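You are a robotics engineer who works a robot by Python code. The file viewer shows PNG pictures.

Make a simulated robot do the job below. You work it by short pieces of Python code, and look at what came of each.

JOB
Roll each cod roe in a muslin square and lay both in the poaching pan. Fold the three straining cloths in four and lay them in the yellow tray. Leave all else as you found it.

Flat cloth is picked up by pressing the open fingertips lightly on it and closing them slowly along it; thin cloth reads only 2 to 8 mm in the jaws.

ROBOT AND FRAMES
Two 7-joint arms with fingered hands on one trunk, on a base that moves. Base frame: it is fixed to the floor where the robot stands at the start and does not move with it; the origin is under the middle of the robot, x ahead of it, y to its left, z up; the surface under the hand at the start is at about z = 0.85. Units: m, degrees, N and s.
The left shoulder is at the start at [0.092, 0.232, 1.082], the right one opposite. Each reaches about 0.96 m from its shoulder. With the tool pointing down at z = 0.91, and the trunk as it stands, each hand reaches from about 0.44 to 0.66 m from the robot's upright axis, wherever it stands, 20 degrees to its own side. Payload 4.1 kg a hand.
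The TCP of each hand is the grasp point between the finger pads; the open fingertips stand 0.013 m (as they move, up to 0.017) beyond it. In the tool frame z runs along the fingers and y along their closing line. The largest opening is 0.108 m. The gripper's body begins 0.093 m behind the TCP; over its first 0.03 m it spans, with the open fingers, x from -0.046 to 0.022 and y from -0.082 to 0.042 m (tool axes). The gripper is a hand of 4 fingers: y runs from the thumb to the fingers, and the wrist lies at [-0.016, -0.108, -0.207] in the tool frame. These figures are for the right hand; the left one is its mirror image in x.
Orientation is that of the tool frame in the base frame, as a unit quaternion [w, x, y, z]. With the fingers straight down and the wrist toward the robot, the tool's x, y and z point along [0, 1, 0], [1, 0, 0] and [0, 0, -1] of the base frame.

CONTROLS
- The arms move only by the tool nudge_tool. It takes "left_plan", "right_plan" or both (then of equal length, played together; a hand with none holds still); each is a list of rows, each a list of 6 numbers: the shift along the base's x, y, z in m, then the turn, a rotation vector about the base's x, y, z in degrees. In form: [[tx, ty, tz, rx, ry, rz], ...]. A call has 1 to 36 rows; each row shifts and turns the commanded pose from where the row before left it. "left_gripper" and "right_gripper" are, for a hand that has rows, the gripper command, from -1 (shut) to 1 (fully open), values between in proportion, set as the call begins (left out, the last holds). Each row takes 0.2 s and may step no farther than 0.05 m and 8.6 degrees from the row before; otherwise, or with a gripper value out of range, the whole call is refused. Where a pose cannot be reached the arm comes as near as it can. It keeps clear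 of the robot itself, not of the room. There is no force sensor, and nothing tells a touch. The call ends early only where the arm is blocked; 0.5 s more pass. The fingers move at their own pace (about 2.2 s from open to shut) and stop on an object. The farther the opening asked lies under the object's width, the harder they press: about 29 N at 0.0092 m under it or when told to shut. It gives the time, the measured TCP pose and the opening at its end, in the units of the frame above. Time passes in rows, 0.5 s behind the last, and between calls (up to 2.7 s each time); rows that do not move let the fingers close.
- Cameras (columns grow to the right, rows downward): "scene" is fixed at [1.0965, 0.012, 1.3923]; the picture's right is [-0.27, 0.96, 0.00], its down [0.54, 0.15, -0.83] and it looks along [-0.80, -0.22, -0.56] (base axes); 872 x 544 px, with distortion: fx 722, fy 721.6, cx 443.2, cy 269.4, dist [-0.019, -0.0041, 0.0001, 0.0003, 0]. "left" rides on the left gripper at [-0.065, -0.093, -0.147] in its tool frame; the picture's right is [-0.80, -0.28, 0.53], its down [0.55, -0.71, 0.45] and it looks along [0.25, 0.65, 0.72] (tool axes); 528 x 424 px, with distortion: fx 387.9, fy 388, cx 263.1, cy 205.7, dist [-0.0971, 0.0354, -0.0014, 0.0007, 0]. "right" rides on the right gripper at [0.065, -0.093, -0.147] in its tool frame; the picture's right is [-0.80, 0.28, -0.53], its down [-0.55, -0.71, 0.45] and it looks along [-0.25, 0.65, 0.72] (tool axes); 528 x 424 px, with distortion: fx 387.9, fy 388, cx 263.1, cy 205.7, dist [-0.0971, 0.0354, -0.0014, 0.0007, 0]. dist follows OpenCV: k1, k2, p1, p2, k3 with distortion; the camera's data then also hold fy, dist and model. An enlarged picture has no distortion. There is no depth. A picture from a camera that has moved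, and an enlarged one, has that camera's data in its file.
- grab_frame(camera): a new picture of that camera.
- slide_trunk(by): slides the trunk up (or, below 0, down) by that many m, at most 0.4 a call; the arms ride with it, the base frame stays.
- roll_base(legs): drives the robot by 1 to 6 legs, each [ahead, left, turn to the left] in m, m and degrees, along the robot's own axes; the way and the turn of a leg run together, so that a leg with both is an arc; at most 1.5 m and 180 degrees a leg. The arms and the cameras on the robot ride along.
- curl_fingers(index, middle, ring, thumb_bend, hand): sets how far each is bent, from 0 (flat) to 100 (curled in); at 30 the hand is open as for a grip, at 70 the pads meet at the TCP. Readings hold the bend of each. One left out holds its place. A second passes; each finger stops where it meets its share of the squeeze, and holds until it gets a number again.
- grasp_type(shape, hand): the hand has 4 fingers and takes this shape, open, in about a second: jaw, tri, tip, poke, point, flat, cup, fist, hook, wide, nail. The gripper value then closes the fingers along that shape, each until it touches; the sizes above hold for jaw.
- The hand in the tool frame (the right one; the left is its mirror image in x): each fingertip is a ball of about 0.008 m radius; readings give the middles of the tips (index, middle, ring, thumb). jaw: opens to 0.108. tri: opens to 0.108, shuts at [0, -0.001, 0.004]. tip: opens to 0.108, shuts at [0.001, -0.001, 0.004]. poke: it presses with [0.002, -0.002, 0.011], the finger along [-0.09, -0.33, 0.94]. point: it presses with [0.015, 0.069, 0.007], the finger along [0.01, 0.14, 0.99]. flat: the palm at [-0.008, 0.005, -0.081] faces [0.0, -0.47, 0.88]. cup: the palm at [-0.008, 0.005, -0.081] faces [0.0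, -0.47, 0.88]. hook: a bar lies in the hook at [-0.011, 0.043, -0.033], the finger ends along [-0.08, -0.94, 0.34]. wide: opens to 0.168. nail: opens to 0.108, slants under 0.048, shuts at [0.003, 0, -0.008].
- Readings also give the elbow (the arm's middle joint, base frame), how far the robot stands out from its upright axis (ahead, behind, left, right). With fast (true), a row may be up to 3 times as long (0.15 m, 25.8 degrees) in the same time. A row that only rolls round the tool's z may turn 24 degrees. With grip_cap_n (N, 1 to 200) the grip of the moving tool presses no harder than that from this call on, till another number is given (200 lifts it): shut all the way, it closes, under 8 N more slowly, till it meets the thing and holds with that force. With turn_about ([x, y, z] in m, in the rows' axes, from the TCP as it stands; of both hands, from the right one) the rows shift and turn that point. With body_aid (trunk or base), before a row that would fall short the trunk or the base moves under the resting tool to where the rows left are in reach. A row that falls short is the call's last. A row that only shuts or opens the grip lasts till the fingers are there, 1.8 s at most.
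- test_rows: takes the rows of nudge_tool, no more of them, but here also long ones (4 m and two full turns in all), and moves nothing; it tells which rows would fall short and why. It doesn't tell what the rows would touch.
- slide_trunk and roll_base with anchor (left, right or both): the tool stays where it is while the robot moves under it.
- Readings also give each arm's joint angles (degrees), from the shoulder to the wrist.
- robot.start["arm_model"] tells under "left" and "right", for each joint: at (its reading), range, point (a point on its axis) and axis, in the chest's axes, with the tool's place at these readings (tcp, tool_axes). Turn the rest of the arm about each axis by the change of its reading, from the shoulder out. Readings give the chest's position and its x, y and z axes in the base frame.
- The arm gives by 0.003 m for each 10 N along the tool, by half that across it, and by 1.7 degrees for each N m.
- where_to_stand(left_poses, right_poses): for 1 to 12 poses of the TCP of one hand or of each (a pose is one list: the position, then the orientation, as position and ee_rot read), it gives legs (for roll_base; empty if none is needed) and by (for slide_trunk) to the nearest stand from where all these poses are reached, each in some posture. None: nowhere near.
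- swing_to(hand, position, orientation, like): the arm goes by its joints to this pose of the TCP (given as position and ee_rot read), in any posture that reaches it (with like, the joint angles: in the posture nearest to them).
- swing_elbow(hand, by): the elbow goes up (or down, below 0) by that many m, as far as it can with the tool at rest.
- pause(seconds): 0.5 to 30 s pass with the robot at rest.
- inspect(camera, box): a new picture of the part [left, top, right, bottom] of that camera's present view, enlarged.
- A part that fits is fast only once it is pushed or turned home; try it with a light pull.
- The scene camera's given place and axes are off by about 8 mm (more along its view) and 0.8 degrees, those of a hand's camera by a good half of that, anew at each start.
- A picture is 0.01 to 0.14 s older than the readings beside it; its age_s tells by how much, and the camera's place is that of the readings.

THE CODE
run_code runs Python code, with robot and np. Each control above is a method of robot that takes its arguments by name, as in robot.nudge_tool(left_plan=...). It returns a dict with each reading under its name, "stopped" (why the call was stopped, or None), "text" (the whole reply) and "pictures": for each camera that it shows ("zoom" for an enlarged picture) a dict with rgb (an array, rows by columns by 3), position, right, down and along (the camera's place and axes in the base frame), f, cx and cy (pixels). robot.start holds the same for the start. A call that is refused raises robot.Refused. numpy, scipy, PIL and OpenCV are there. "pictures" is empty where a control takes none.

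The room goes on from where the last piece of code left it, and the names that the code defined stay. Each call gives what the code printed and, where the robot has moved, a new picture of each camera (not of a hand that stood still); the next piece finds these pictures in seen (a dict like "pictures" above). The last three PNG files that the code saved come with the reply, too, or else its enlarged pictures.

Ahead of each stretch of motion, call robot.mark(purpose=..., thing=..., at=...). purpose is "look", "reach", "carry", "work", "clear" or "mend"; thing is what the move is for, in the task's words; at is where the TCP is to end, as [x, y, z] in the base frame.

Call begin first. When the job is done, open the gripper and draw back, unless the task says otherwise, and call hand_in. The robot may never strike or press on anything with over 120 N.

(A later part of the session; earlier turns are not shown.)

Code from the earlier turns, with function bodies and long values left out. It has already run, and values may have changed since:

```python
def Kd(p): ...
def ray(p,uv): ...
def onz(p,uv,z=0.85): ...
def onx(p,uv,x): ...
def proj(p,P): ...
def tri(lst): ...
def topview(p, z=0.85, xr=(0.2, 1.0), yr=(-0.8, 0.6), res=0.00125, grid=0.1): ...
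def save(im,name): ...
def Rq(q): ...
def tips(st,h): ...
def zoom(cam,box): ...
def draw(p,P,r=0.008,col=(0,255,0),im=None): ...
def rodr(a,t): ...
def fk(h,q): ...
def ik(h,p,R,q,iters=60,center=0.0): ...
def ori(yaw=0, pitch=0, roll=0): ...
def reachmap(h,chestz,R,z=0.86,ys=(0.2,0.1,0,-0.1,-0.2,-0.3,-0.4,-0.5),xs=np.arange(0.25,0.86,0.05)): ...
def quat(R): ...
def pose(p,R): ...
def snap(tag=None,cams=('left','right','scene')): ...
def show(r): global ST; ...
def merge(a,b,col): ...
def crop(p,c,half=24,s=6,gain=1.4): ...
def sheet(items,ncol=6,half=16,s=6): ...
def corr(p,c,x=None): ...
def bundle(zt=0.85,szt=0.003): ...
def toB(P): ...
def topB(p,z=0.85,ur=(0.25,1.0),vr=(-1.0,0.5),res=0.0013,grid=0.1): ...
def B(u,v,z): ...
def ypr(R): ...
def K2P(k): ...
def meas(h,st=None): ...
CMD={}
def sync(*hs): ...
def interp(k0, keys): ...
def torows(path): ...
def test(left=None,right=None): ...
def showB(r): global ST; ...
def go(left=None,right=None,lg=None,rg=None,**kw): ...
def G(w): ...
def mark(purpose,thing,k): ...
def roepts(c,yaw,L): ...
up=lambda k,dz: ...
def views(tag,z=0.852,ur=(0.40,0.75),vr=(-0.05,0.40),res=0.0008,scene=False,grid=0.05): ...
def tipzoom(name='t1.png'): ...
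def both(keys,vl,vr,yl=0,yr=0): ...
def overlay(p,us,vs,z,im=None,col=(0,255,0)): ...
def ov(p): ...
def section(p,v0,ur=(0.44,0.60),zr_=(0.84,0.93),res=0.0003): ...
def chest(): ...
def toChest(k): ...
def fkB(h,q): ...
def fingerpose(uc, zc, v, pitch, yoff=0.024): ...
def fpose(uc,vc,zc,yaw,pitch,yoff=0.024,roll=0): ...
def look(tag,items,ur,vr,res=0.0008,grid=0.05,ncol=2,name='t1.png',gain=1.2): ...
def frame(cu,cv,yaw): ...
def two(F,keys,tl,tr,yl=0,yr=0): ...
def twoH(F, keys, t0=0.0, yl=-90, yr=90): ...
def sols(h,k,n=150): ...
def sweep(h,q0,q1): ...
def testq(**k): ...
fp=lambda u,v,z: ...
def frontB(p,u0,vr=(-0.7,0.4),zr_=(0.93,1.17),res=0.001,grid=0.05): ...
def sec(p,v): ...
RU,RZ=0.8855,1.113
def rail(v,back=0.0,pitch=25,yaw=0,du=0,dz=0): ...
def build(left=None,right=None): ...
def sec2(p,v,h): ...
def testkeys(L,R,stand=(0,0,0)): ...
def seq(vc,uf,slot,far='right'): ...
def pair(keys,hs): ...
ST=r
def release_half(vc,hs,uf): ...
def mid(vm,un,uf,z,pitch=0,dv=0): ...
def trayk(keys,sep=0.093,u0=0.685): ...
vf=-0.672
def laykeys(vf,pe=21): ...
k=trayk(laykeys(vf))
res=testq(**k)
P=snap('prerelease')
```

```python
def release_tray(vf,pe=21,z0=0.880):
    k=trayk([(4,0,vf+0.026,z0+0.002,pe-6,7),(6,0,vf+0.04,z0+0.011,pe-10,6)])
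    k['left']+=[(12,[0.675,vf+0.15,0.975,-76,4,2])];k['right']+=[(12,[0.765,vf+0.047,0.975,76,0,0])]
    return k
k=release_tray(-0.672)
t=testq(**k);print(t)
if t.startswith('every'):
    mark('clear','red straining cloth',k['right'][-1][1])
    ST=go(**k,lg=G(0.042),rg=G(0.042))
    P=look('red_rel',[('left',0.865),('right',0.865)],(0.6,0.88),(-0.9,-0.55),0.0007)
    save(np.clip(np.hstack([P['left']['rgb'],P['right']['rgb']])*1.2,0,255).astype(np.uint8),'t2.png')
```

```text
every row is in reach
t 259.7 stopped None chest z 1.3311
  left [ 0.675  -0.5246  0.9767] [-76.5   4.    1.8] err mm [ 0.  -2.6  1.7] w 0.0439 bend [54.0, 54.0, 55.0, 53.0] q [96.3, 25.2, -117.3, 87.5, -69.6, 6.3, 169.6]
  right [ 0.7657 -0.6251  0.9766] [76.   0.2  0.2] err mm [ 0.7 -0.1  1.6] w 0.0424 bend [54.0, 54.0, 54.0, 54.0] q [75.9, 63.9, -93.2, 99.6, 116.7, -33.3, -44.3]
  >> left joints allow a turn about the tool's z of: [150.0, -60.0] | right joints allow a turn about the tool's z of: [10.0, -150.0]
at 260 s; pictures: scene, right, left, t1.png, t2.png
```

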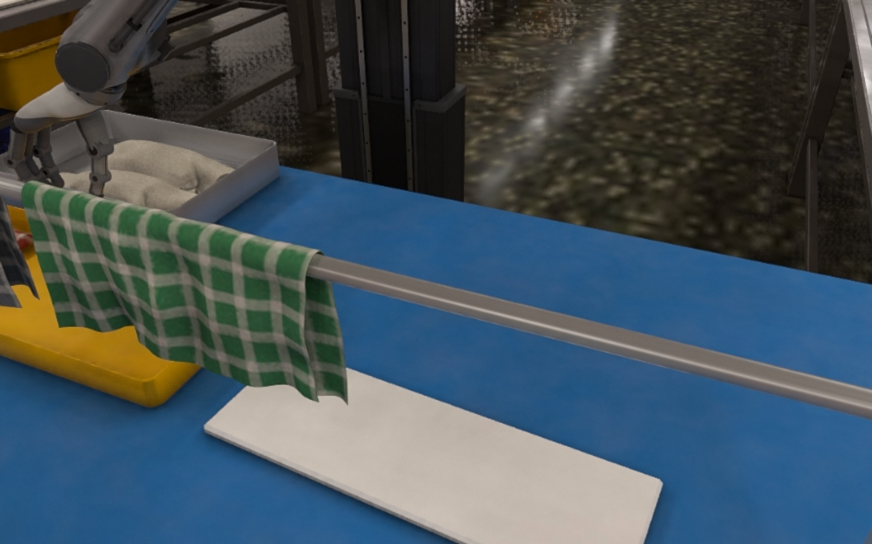

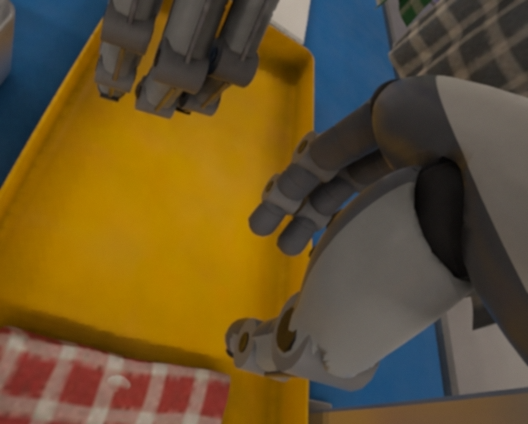

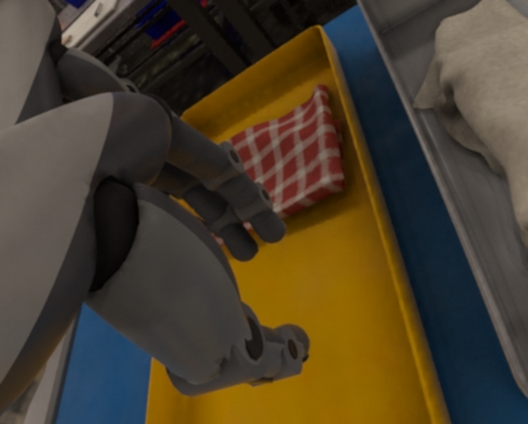

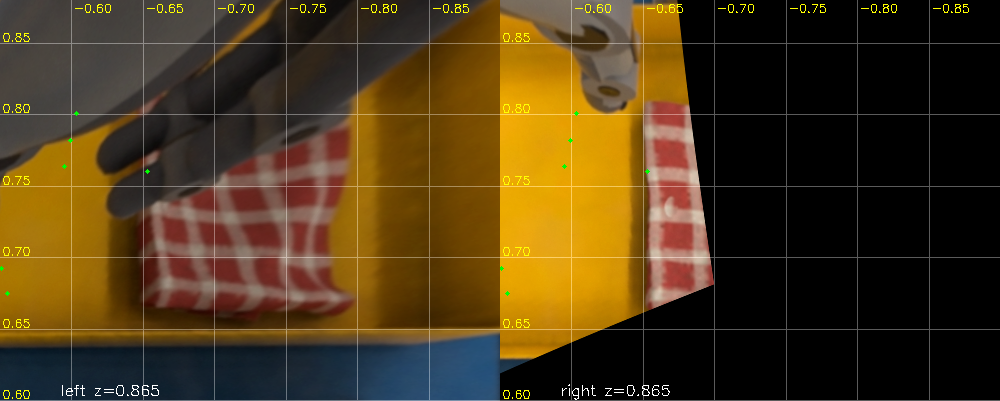

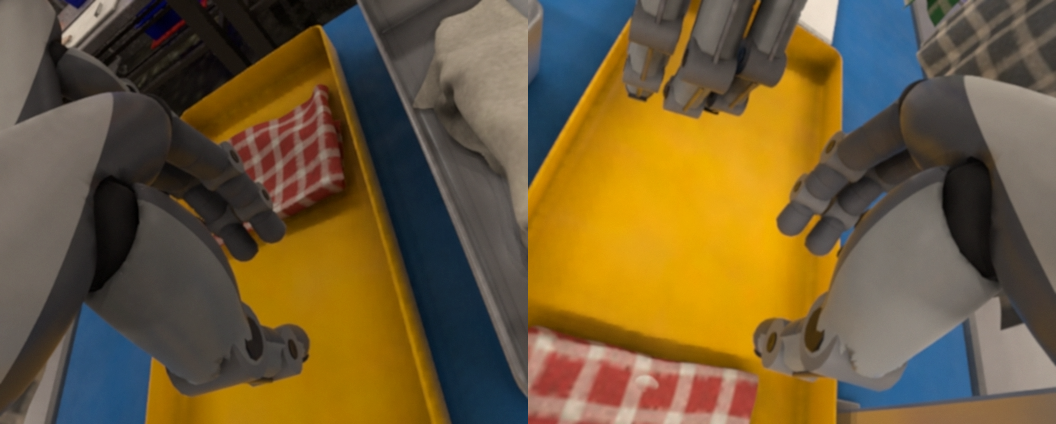

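```python
a=zoom('left',[200,60,380,240])
save(np.clip(a['rgb']*1.6,0,255).astype(np.uint8),'t1.png')
b=zoom('scene',[0,150,400,420])
save(b['rgb'],'t2.png')
```

```text
at 260 s; pictures: t1.png, t2.png
```

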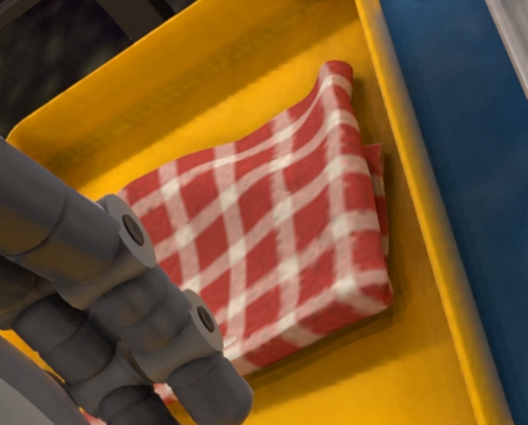

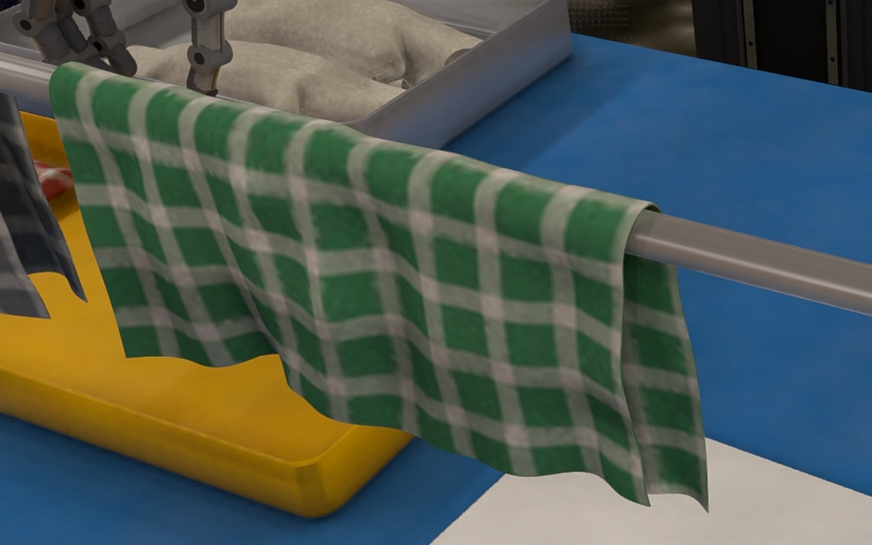

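```python
vL,vR=-0.056,-0.27
k=dict(left=[(5,[0.68,-0.36,1.05,-50,10,0]),(11,[0.76,-0.13,1.17,-15,20,0]),(15,rail(vL,0.075)),(18,rail(vL,0.035))],
       right=[(5,[0.755,-0.55,1.05,52,6,0]),(11,[0.775,-0.35,1.17,15,20,0]),(15,rail(vR,0.075)),(18,rail(vR,0.035))])
paths,rows=build(**k)
r=robot.test_rows(**{h+'_plan':x for h,x in rows.items()});print(r['text'])
print(np.round(np.hstack([paths['left'],paths['right']]),3))
print([ (j['at'],j['range']) for j in robot.start['arm_model']['left']['joints']] if 'joints' in robot.start['arm_model']['left'] else robot.start['arm_model']['left'].keys())
```

```text
every row is in reach
left fingertips at the last pose, as now bent (base frame): [[0.727, -0.221, 1.155], [0.729, -0.203, 1.155], [0.73, -0.186, 1.158], [0.674, -0.204, 1.131]]
right fingertips at the last pose, as now bent (base frame): [[0.703, -0.416, 1.155], [0.701, -0.434, 1.155], [0.698, -0.452, 1.159], [0.649, -0.42, 1.131]]
[[  0.675  -0.522   0.975 -76.      4.      2.      0.765  -0.625   0.975  76.     -0.      0.   ]
 [  0.675  -0.505   0.983 -73.213   4.629   1.736   0.764  -0.617   0.983  73.464   0.608   0.   ]
 [  0.676  -0.481   0.994 -69.393   5.479   1.333   0.762  -0.608   0.994  70.017   1.412   0.   ]
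 [  0.677  -0.453   1.006 -64.851   6.497   0.875   0.759  -0.596   1.006  65.903   2.383   0.   ]
 [  0.678  -0.422   1.021 -59.897   7.626   0.444   0.757  -0.582   1.021  61.367   3.492   0.   ]
 [  0.679  -0.391   1.035 -54.843   8.812   0.125   0.756  -0.567   1.035  56.651   4.707   0.   ]
 [  0.68   -0.36    1.05  -50.     10.      0.      0.755  -0.55    1.05   52.      6.      0.   ]
 [  0.684  -0.328   1.067 -45.174  11.252   0.      0.755  -0.529   1.067  47.146   7.562   0.   ]
 [  0.691  -0.294   1.086 -40.059  12.637   0.      0.757  -0.502   1.086  41.798   9.509   0.   ]
 [  0.701  -0.257   1.108 -34.793  14.109   0.      0.759  -0.471   1.108  36.167  11.698   0.   ]
 [  0.714  -0.221   1.129 -29.515  15.626   0.      0.762  -0.439   1.129  30.461  13.985   0.   ]
 [  0.729  -0.187   1.147 -24.364  17.143   0.      0.766  -0.406   1.147  24.892  16.226   0.   ]
 [  0.744  -0.156   1.162 -19.48   18.616   0.      0.77   -0.376   1.162  19.668  18.279   0.   ]
 [  0.76   -0.13    1.17  -15.     20.      0.      0.775  -0.35    1.17   15.     20.      0.   ]
 [  0.782  -0.105   1.175 -10.276  21.527   0.      0.789  -0.324   1.175  10.226  21.629   0.   ]
 [  0.811  -0.081   1.179  -5.385  23.163   0.      0.813  -0.298   1.179   5.34   23.253   0.   ]
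 [  0.838  -0.063   1.181  -1.55   24.467   0.      0.838  -0.278   1.181   1.534  24.501   0.   ]
 [  0.853  -0.056   1.182   0.     25.      0.      0.853  -0.27    1.182   0.     25.      0.   ]
 [  0.86   -0.056   1.177   0.     25.      0.      0.859  -0.27    1.177   0.     25.      0.   ]
 [  0.865  -0.056   1.166   0.     25.      0.      0.864  -0.27    1.166   0.     25.      0.   ]
 [  0.868  -0.056   1.153   0.     25.      0.      0.868  -0.27    1.153   0.     25.      0.   ]
 [  0.87   -0.056   1.146   0.     25.      0.      0.87   -0.27    1.146   0.     25.      0.   ]]
dict_keys(['at', 'range', 'point', 'axis', 'slides', 'tcp', 'tool_axes', 'A', 'P', 'q0', 'rg', 'R0'])
at 260 s; pictures: scene
```

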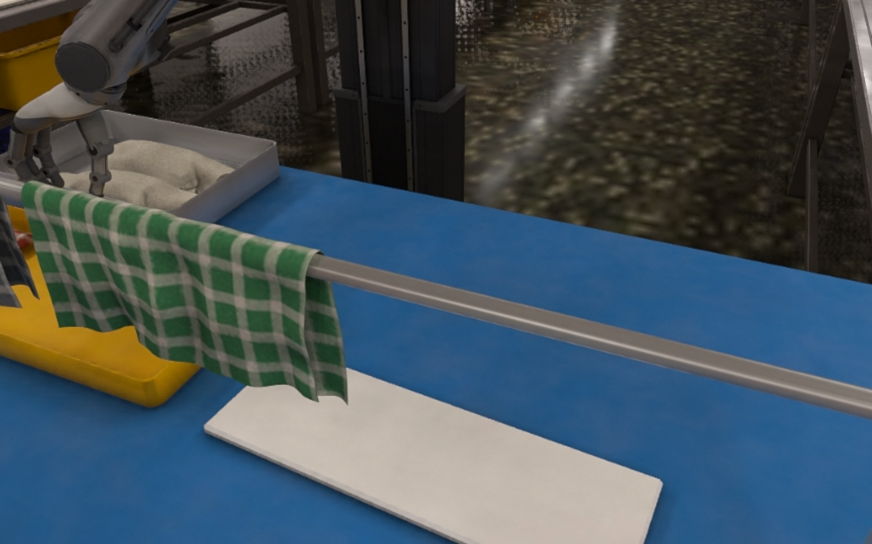

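```python
mark('reach','green straining cloth',rail(vR,0))
ST=go(**k,lg=G(0.048),rg=G(0.048))
P=look('green_app',[('left',RZ+0.004),('right',RZ+0.004),('scene',RZ+0.004)],(0.80,0.97),(-0.38,0.05),0.0006,ncol=1)
```

```text
t 265.1 stopped None chest z 1.332
  left [ 0.8693 -0.0562  1.1454] [-0.2 25.  -0.1] err mm [-0.8 -0.2 -0.7] w 0.0489 bend [52.0, 52.0, 52.0, 51.0] q [91.9, 77.8, -118.6, 109.2, 1.8, -36.9, 117.7]
  right [ 0.8717 -0.2719  1.1464] [-0.3 24.9  0. ] err mm [ 1.6 -1.9  0.3] w 0.0476 bend [52.0, 52.0, 52.0, 52.0] q [82.9, 18.2, -83.7, 89.8, 20.6, -83.0, 99.0]
  >> left joints allow a turn about the tool's z of: [360.0, -110.0] | right joints allow a turn about the tool's z of: [60.0, -80.0]
at 265 s; pictures: scene, right, left, t1.png
```

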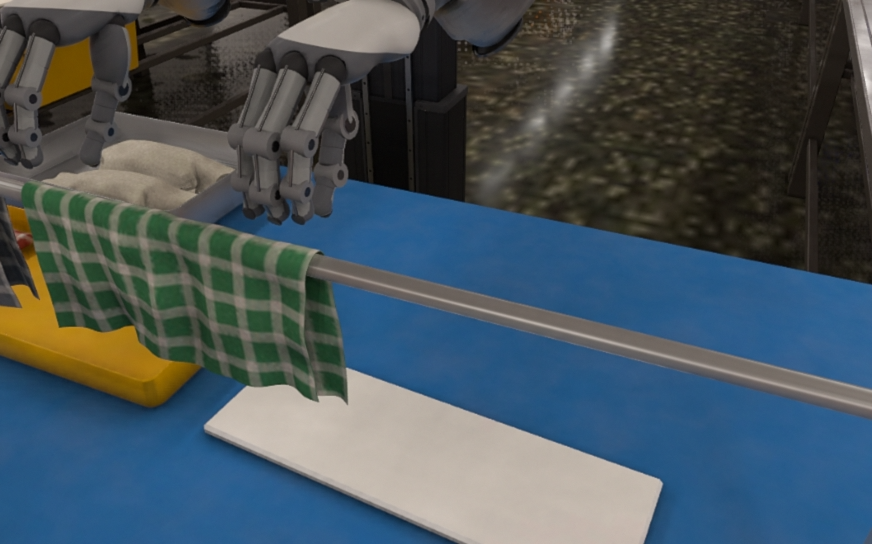

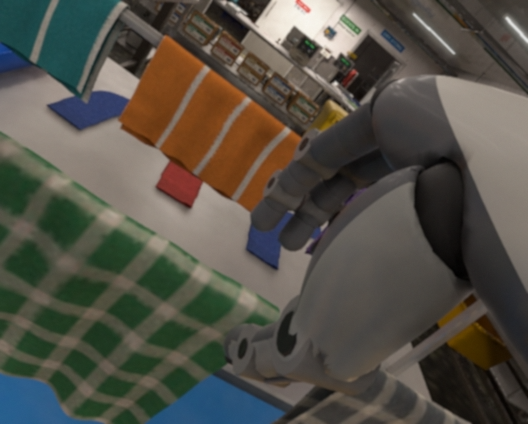

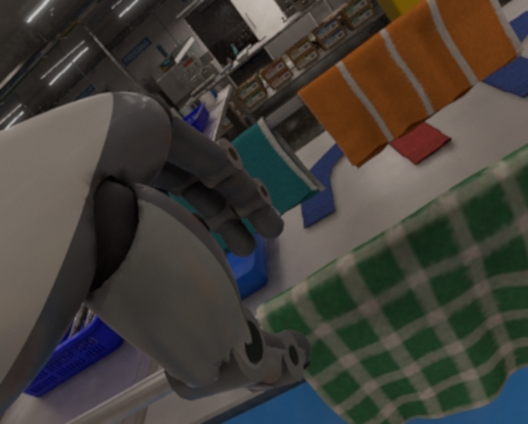

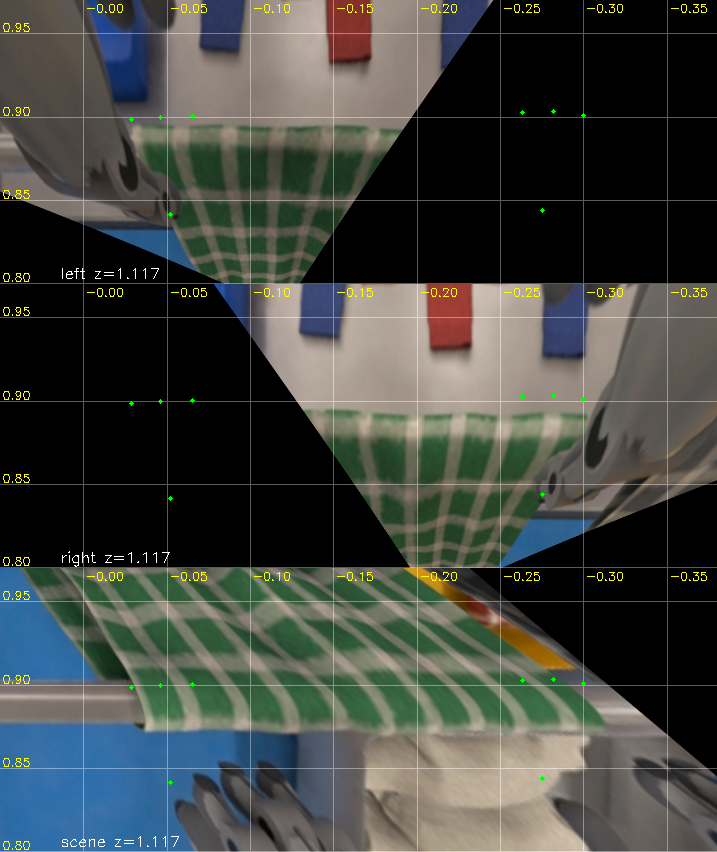

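```python
vL,vR=-0.056,-0.275
mark('reach','green straining cloth',rail(vR,0))
ST=go(left=[(4,rail(vL,0))],right=[(4,rail(vR,0))])
mark('work','green straining cloth',rail(vR,0.055))
ST=go(left=[(1,rail(vL,0))],right=[(1,rail(vR,0))],lg=-1,rg=-1,grip_cap_n=8)
ST=go(left=[(11,rail(vL,0.02)),(13,rail(vL,0.024)),(17,rail(vL,0.055))],right=[(11,rail(vR,0.02)),(13,rail(vR,0.024)),(17,rail(vR,0.055))])
```

```text
t 266.5 stopped None chest z 1.3317
  left [ 0.8841 -0.0571  1.1136] [-0.2 25.  -0.1] err mm [-0.7 -1.1 -0.8] w 0.0489 bend [52.0, 52.0, 52.0, 51.0] q [88.1, 74.6, -117.7, 104.3, -2.0, -35.9, 121.4]
  right [ 0.8863 -0.2757  1.1141] [-0.3 24.9  0. ] err mm [ 1.5 -0.7 -0.3] w 0.0476 bend [52.0, 52.0, 52.0, 52.0] q [80.5, 17.2, -85.1, 85.5, 18.1, -79.3, 99.3]
  >> left joints allow a turn about the tool's z of: [360.0, -120.0] | right joints allow a turn about the tool's z of: [60.0, -90.0]
t 268.8 stopped None chest z 1.3317
  left [ 0.8859 -0.0563  1.1167] [-0.2 25.2 -0.1] err mm [ 1.1 -0.3  2.3] w 0.0072 bend [63.0, 63.0, 65.0, 66.0] q [88.2, 74.6, -117.6, 104.2, -2.1, -35.8, 121.4]
  right [ 0.8869 -0.2751  1.1156] [ 0.  25.  -0.1] err mm [ 2.1 -0.1  1.2] w 0.0073 bend [65.0, 66.0, 68.0, 67.0] q [80.7, 17.2, -85.1, 85.5, 18.2, -79.3, 99.2]
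  >> left joints allow a turn about the tool's z of: [360.0, -120.0] | right joints allow a turn about the tool's z of: [60.0, -90.0]
t 272.8 stopped None chest z 1.3329
  left [ 0.8617 -0.0565  1.1643] [-0.2 25.1 -0.2] err mm [ 0.  -0.5  0.1] w 0.002 bend [70.0, 70.0, 71.0, 69.0] q [95.5, 79.6, -120.5, 111.8, 4.0, -37.2, 116.2]
  right [ 0.8625 -0.2754  1.1652] [-0.1 25.1  0.1] err mm [ 0.9 -0.4  1. ] w 0.0011 bend [70.0, 70.0, 71.0, 69.0] q [83.3, 19.5, -82.1, 92.9, 21.1, -85.4, 98.2]
  >> left joints allow a turn about the tool's z of: [360.0, -100.0] | right joints allow a turn about the tool's z of: [60.0, -80.0]
at 273 s; pictures: scene, right, left
```

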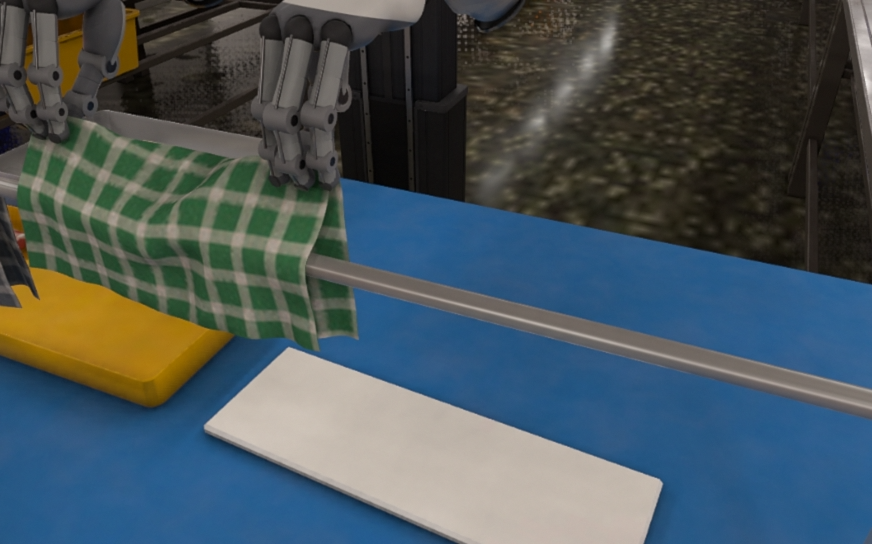

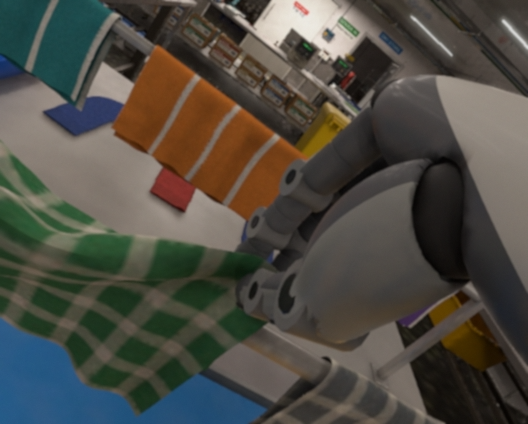

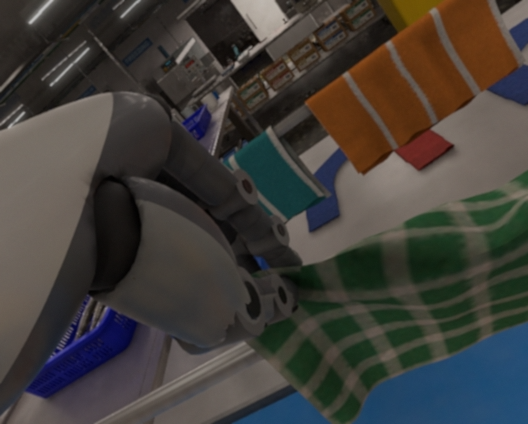

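```python
vc0=(vL+vR)/2
k1=pair([(4,0.83,vc0+0.002,1.225,22),(9,0.725,vc0+0.02,1.235,17)],0.1105)
k2=pair([(12,0.70,-0.122,1.18,13),(16,0.70,-0.113,1.10,10)],0.1145)
k=dict(left=k1['left']+k2['left'],right=k1['right']+k2['right'])
t=testq(**k);print(t)
if t.startswith('every'):
    mark('carry','green straining cloth',k['right'][-1][1])
    ST=go(**k,grip_cap_n=12)
    P=snap('green_hang')
    save(frontB(corr(P['scene'],'scene'),0.70,(-0.32,0.1),(0.9,1.15),0.0006),'t1.png')
```

```text
every row is in reach
t 277.3 stopped None chest z 1.3311
  left [0.6983 0.0017 1.0991] [-0.2  9.9 -0. ] err mm [-1.7  0.2 -0.9] w 0.0 bend [70.0, 70.0, 71.0, 70.0] q [92.3, 97.8, -125.5, 130.6, 12.3, -36.5, 99.9]
  right [ 0.6995 -0.2293  1.1014] [-0.4 10.2  0.1] err mm [-0.5 -1.8  1.4] w 0.0 bend [70.0, 70.0, 70.0, 69.0] q [85.7, 13.5, -86.2, 108.5, 37.2, -98.4, 113.5]
  >> left joints allow a turn about the tool's z of: [30.0, -100.0] | right joints allow a turn about the tool's z of: [70.0, -90.0]
at 277 s; pictures: scene, right, left, t1.png
```

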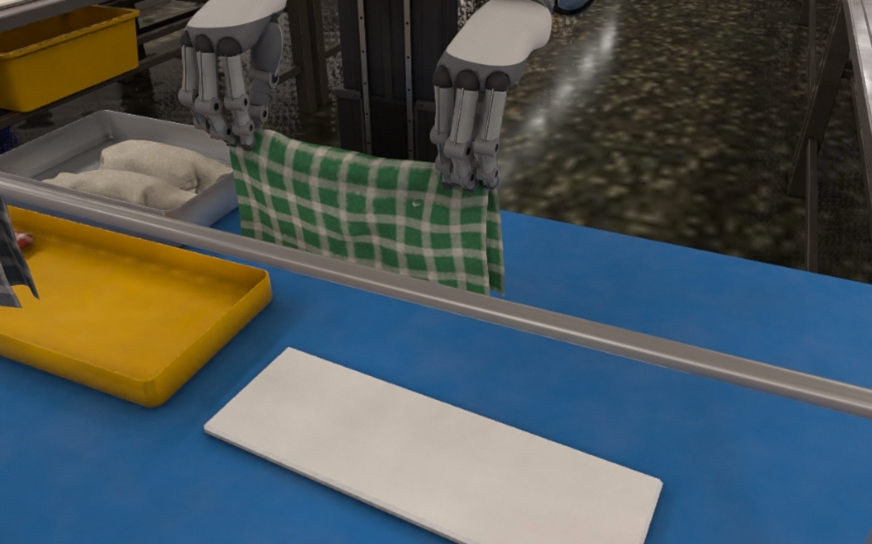

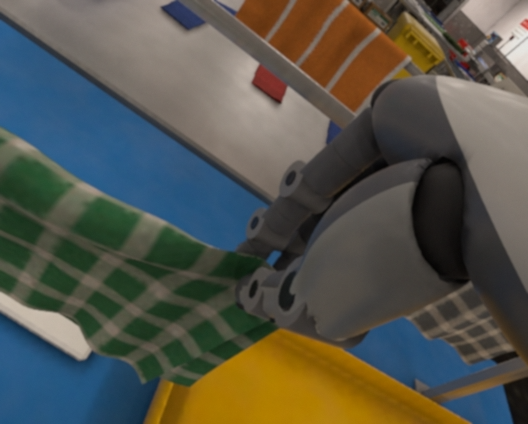

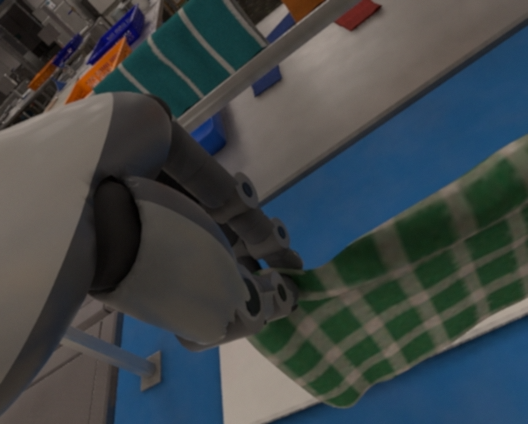

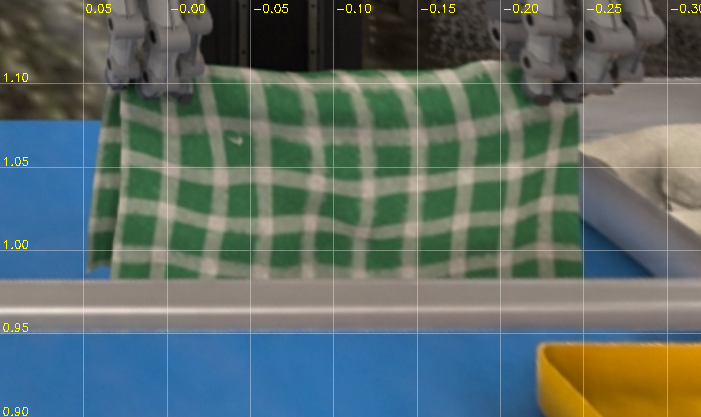

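```python
vc=-0.113;hs=0.1145
k=pair([(4,0.695,vc,0.99,10),(7,0.665,vc,0.945,15),(10,0.615,vc,0.903,22),(14,0.55,vc,0.873,28)],hs)
t=testq(**k);print(t)
if t.startswith('every'):
    mark('work','green straining cloth',k['right'][-1][1])
    ST=go(**k)
    P=look('green_laid',[('scene',0.856)],(0.48,0.76),(-0.33,0.1),0.0006,ncol=1)
```

```text
every row is in reach
t 282.4 stopped None chest z 1.3318
  left [0.5499 0.0015 0.8736] [-0.  27.8 -0.1] err mm [-0.1 -0.   0.6] w 0.0 bend [70.0, 70.0, 71.0, 70.0] q [38.5, 80.9, -117.7, 114.0, -59.4, -67.9, 148.2]
  right [ 0.5496 -0.2281  0.8748] [ 0.1 28.   0.1] err mm [-0.4 -0.6  1.8] w 0.0 bend [70.0, 70.0, 70.0, 69.0] q [56.6, -4.0, -115.7, 95.8, -3.0, -112.2, 128.4]
  >> left joints allow a turn about the tool's z of: [120.0, -120.0] | right joints allow a turn about the tool's z of: [20.0, -170.0]
at 282 s; pictures: scene, right, left, t1.png
```

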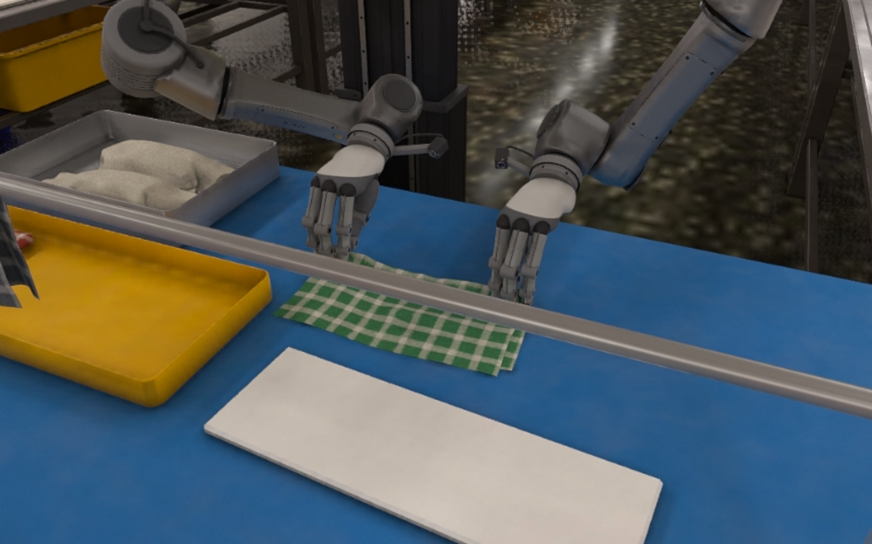

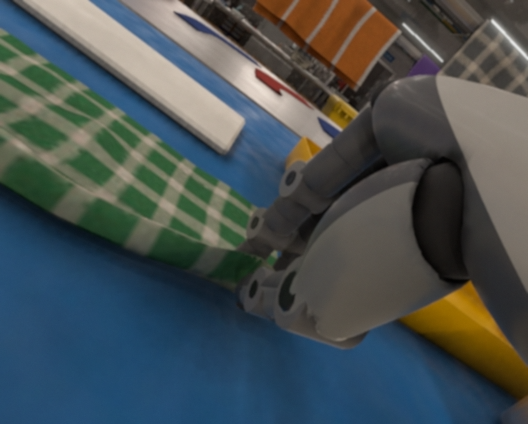

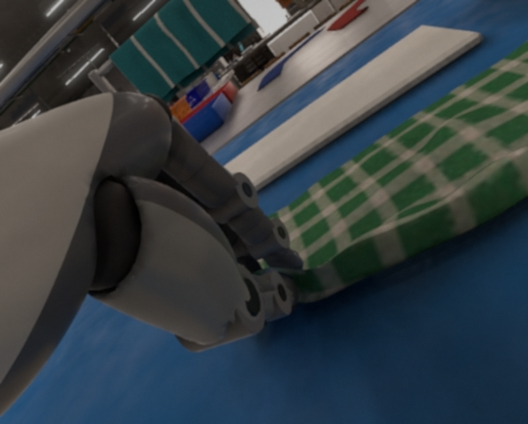

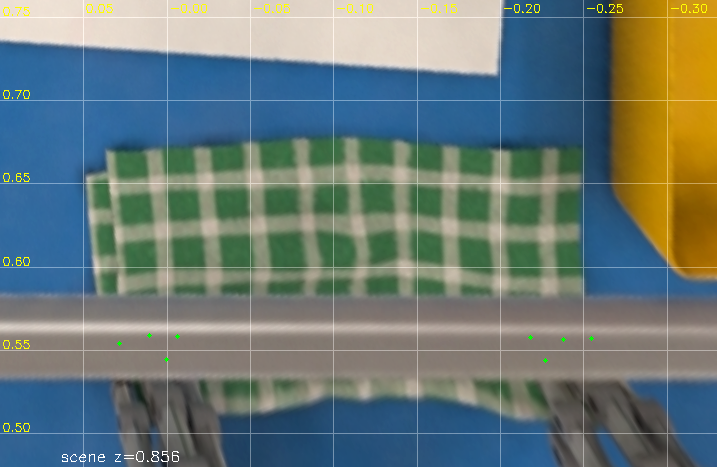

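```python
k=release_half(vc,hs,0.55)
t=testq(**k);print(t)
if t.startswith('every'):
    mark('clear','green straining cloth',k['right'][-1][1])
    ST=go(**k,lg=G(0.042),rg=G(0.042))
    P=look('green_half',[('scene',0.856),('left',0.856),('right',0.856)],(0.49,0.71),(-0.31,0.1),0.0006,ncol=1)
```

```text
every row is in reach
t 285.7 stopped None chest z 1.3319
  left [0.5289 0.001  0.9456] [-27.9   4.1  -0.1] err mm [-1.1 -1.   0.6] w 0.0413 bend [54.0, 55.0, 54.0, 55.0] q [54.3, 101.0, -111.3, 119.3, -67.4, -10.2, 144.5]
  right [ 0.5708 -0.2306  0.9511] [27.8  4.1 -0.2] err mm [ 0.8 -2.6  1.1] w 0.0402 bend [54.0, 54.0, 54.0, 55.0] q [62.5, 13.0, -94.3, 116.0, 14.5, -86.7, 93.9]
  >> left joints allow a turn about the tool's z of: [0.0, -90.0] | right joints allow a turn about the tool's z of: [40.0, -150.0]
at 286 s; pictures: scene, right, left, t1.png
```

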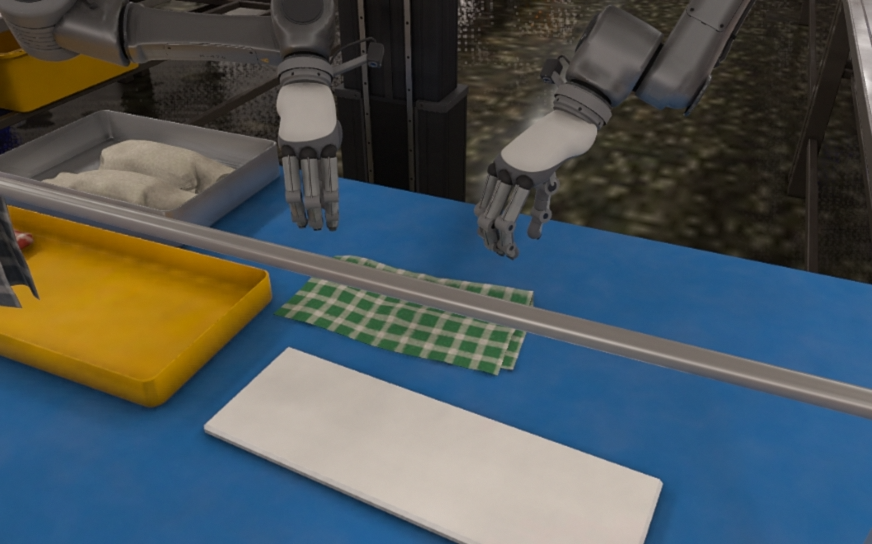

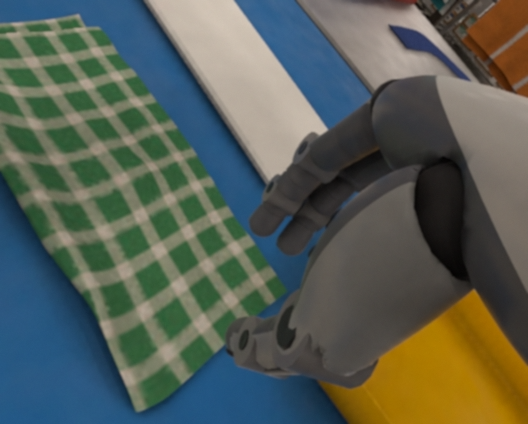

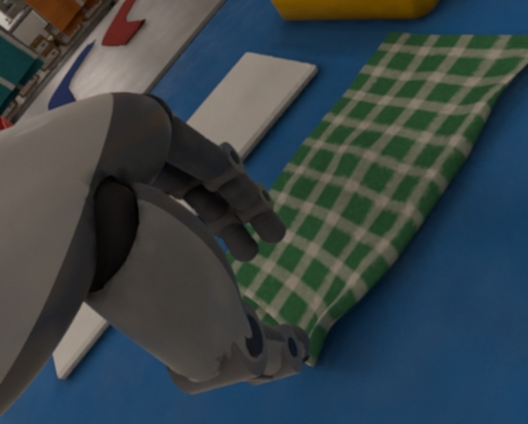

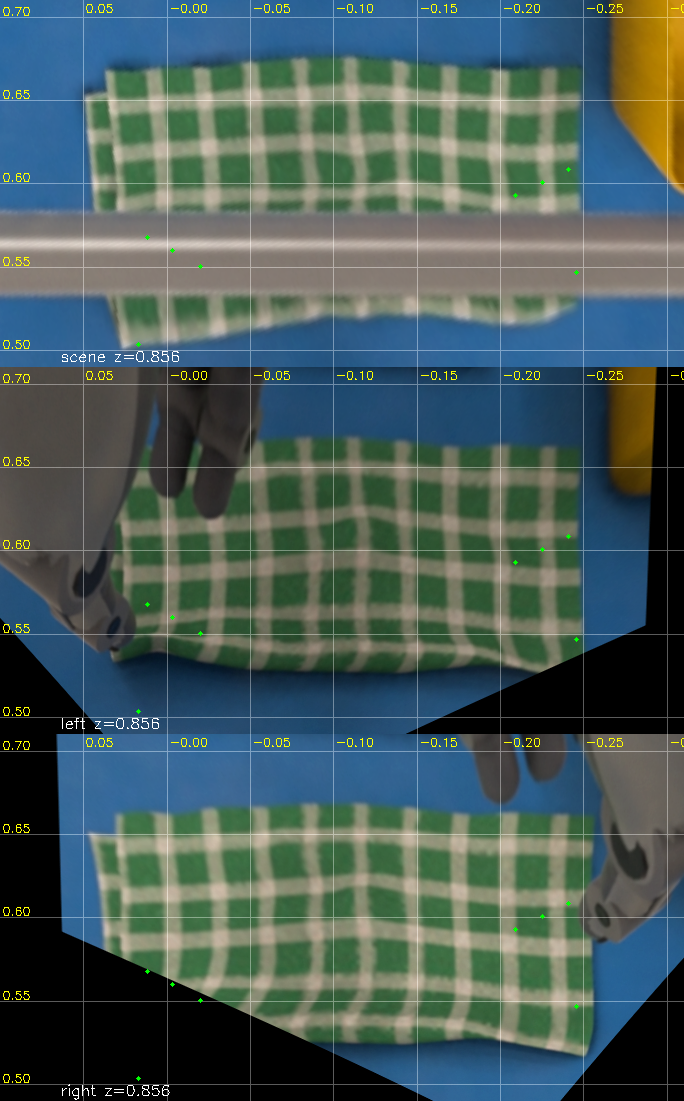

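```python
vm=-0.107;un=0.549;uf_=0.639
def appr(vm,un,uf_):
    a,b=mid(vm,un,uf_,0.888)
    return dict(left=[(7,[un-0.005,vm+0.05,0.925,-76,0,0]),(12,a)],right=[(7,[uf_-0.005,vm-0.055,0.93,76,0,0]),(12,b)])
k=appr(vm,un,uf_)
print(testq(**k))
a,b=mid(vm,un,uf_,0.862)
k2=dict(left=k['left']+[(15,up(a,0.007)),(17,a),(20,up(a,0.035)),(26,up(a,0.16))],right=k['right']+[(15,up(b,0.007)),(17,b),(20,up(b,0.035)),(26,up(b,0.16))])
print(testq(**k2))
print(robot.start['arm_model']['left']['range'])
```

```text
every row is in reach
every row is in reach
[[-66.0, 170.0], [-23.0, 147.0], [-147.0, 147.0], [2.0, 144.0], [-164.0, 164.0], [-115.0, 115.0], [-172.0, 172.0]]
at 286 s; pictures: scene
```

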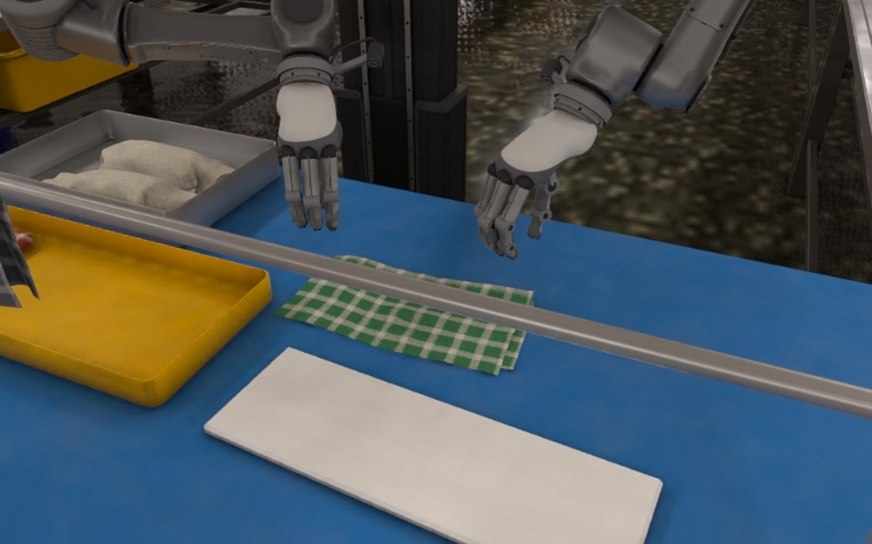

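```python
mark('reach','green straining cloth',b)
ST=go(**k,lg=G(0.05),rg=G(0.05))
for h in ['left','right']: print(h, np.round(toB(tips(ST,h)),4))
P=look('green_mid',[('scene',0.856),('left',0.856),('right',0.856)],(0.49,0.71),(-0.31,0.1),0.0006,ncol=1)
```

```text
t 290.1 stopped None chest z 1.3306
  left [ 0.5471 -0.1076  0.8878] [-90.    0.5  -0.2] err mm [-1.9 -0.6 -0.2] w 0.0496 bend [51.0, 52.0, 51.0, 52.0] q [22.6, 72.9, -55.0, 102.0, -71.4, 47.5, 100.1]
  right [ 0.6397 -0.107   0.8877] [90.1  0.2 -0.1] err mm [ 0.7  0.  -0.3] w 0.0478 bend [51.0, 51.0, 51.0, 52.0] q [87.2, -0.7, -109.8, 76.2, 79.1, -16.9, 14.5]
  >> left joints allow a turn about the tool's z of: [80.0, -30.0] | right joints allow a turn about the tool's z of: [0.0, 0.0]
left [[ 0.5384 -0.1404  0.8846]
 [ 0.5565 -0.1406  0.8847]
 [ 0.5736 -0.1405  0.8874]
 [ 0.5502 -0.0745  0.8852]]
right [[ 0.6305 -0.073   0.8826]
 [ 0.6489 -0.0738  0.8841]
 [ 0.6671 -0.0739  0.8879]
 [ 0.6422 -0.1402  0.8847]]
at 290 s; pictures: scene, right, left, t1.png
```

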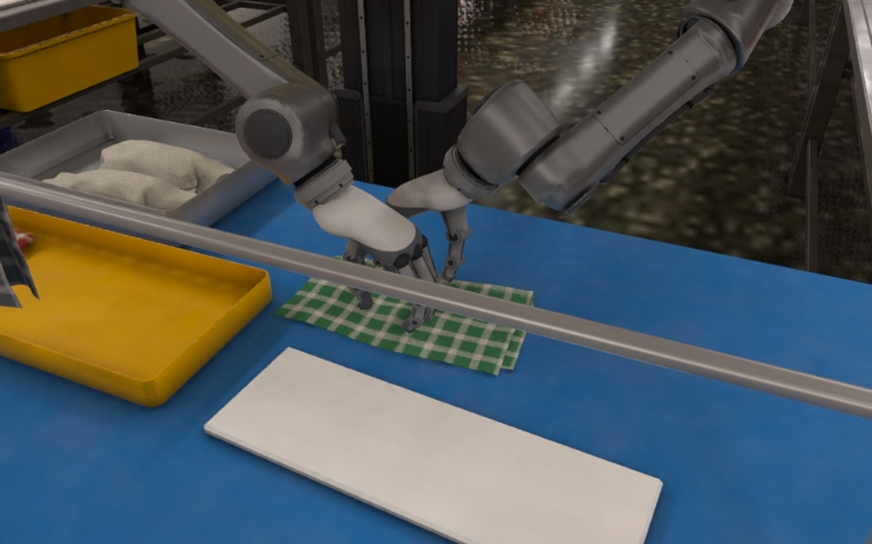

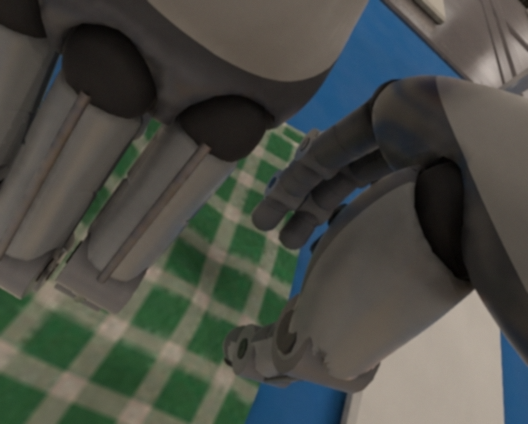

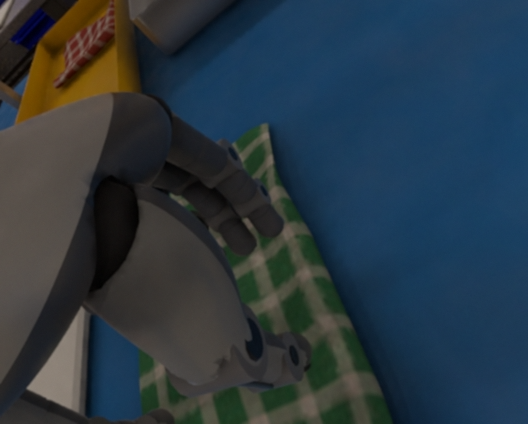

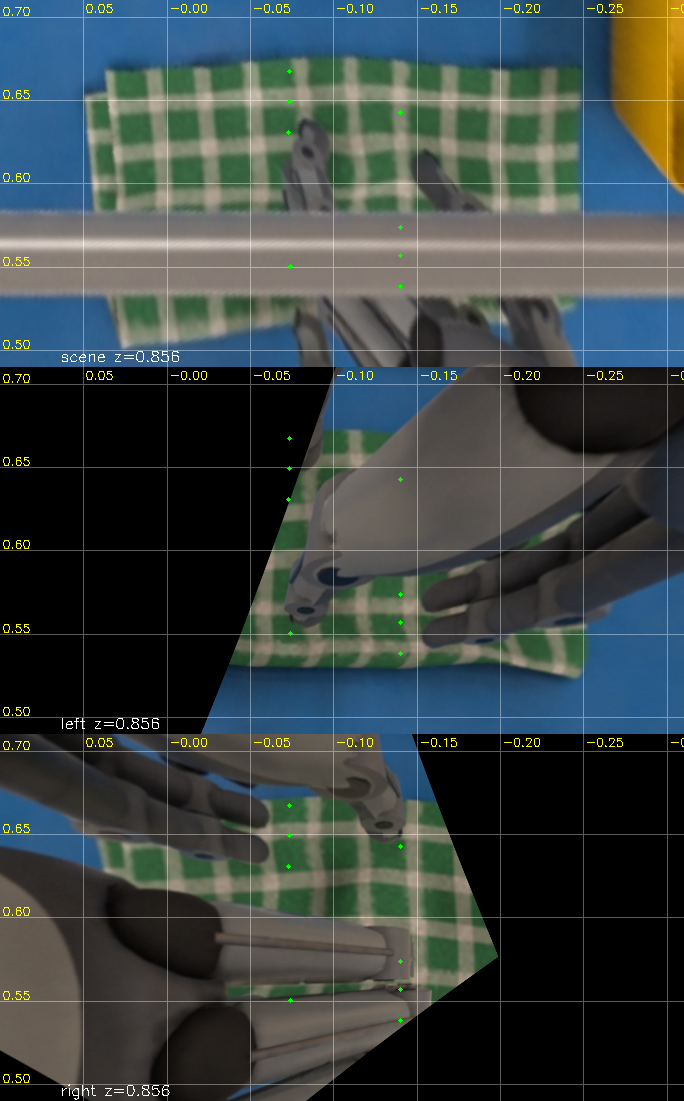

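```python
mark('reach','green straining cloth',b)
ST=go(left=[(3,up(a,0.007)),(5,a)],right=[(3,up(b,0.007)),(5,b)])
mark('work','green straining cloth',up(b,0.035))
ST=go(left=[(9,a),(13,up(a,0.035))],right=[(9,b),(13,up(b,0.035))],lg=-1,rg=-1,grip_cap_n=15)
z=zoom('scene',[250,220,560,400]);save(z['rgb'],'t1.png')
```

```text
t 291.6 stopped None chest z 1.3317
  left [ 0.5473 -0.1076  0.8634] [-90.    0.5  -0.2] err mm [-1.7 -0.6  1.4] w 0.0502 bend [51.0, 52.0, 51.0, 51.0] q [21.6, 70.6, -55.8, 99.0, -71.8, 46.8, 97.6]
  right [ 0.6388 -0.1066  0.8635] [90.1  0.2 -0.1] err mm [-0.2  0.4  1.5] w 0.0483 bend [51.0, 52.0, 51.0, 52.0] q [80.1, -1.1, -104.8, 72.9, 76.9, -21.9, 8.4]
  >> left joints allow a turn about the tool's z of: [80.0, -30.0] | right joints allow a turn about the tool's z of: [0.0, 0.0]
t 294.8 stopped None chest z 1.332
  left [ 0.5484 -0.1066  0.8956] [-90.    0.6  -0.1] err mm [-0.6  0.4 -1.4] w 0.0001 bend [70.0, 71.0, 71.0, 69.0] q [23.0, 73.8, -54.8, 103.1, -71.1, 47.8, 100.7]
  right [ 0.6389 -0.1077  0.8974] [90.   0.2 -0.1] err mm [-0.1 -0.7  0.4] w 0.0 bend [69.0, 71.0, 72.0, 70.0] q [82.9, 1.4, -102.7, 77.7, 75.4, -24.0, 11.8]
  >> left joints allow a turn about the tool's z of: [80.0, -30.0] | right joints allow a turn about the tool's z of: [0.0, 0.0]
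at 295 s; pictures: scene, right, left, t1.png
```

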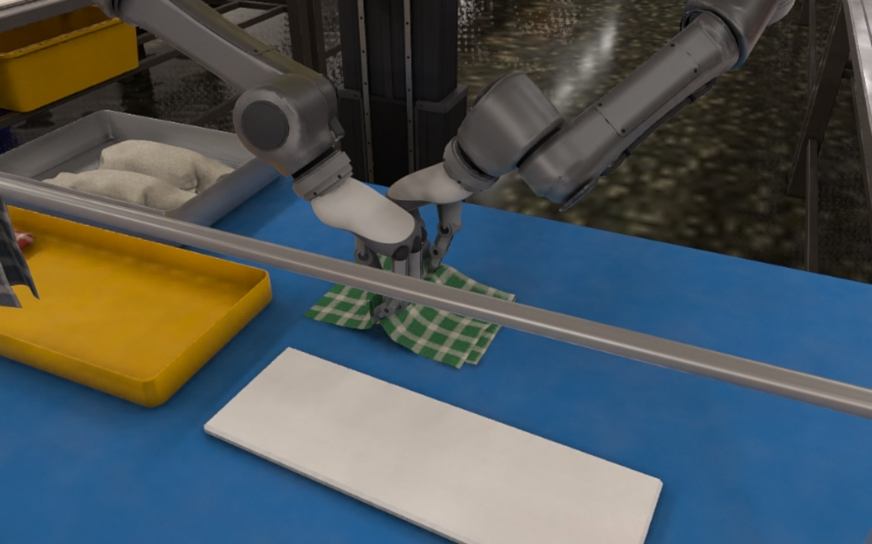

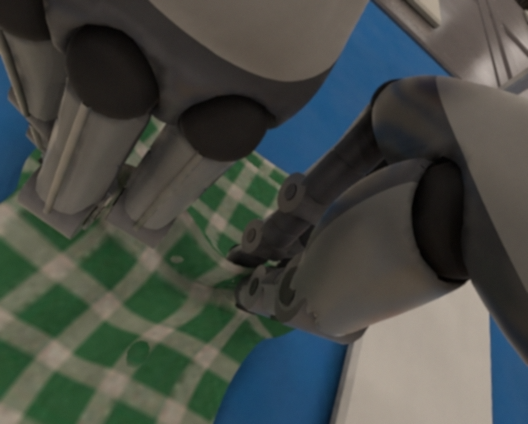

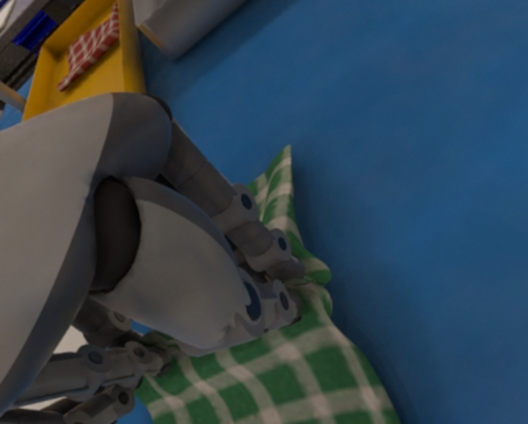

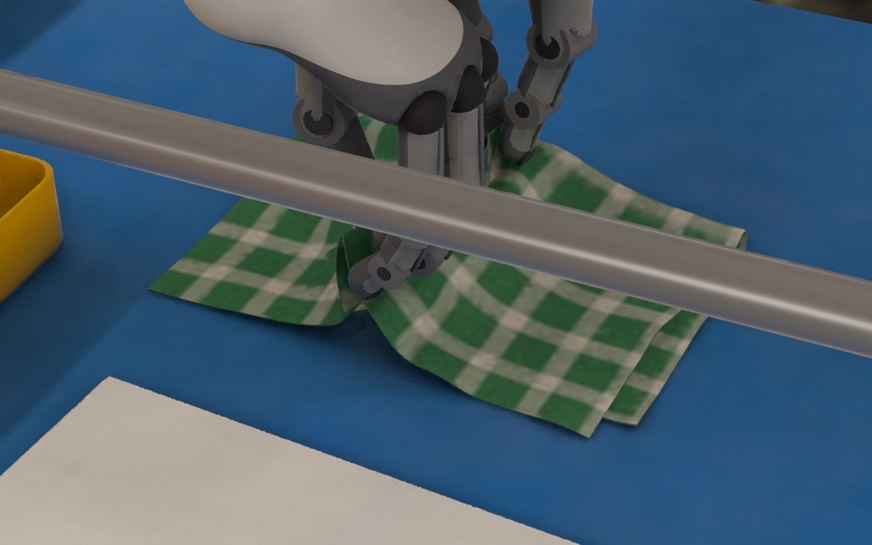

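```python
k=dict(left=[(9,[un+0.012,vm-0.005,1.025,-90,0,0])],right=[(9,[uf_+0.014,vm-0.005,1.025,90,0,0])])
t=testq(**k);print(t)
if t.startswith('every'):
    mark('work','green straining cloth',k['right'][-1][1])
    ST=go(**k)
    z=zoom('scene',[280,130,560,340]);save(z['rgb'],'t1.png')
```

```text
every row is in reach
t 297.4 stopped None chest z 1.334
  left [ 0.5612 -0.1117  1.0263] [-90.    0.5  -0.1] err mm [0.2 0.3 1.3] w 0.0001 bend [70.0, 70.0, 71.0, 70.0] q [31.1, 82.8, -49.6, 112.1, -65.1, 54.6, 110.1]
  right [ 0.654  -0.1127  1.0254] [90.   0.2 -0.1] err mm [ 1.  -0.7  0.4] w 0.0 bend [69.0, 71.0, 72.0, 70.0] q [94.0, 9.0, -95.1, 87.7, 84.9, -30.4, 11.0]
  >> left joints allow a turn about the tool's z of: [80.0, -40.0] | right joints allow a turn about the tool's z of: [0.0, 0.0]
at 297 s; pictures: scene, right, left, t1.png
```

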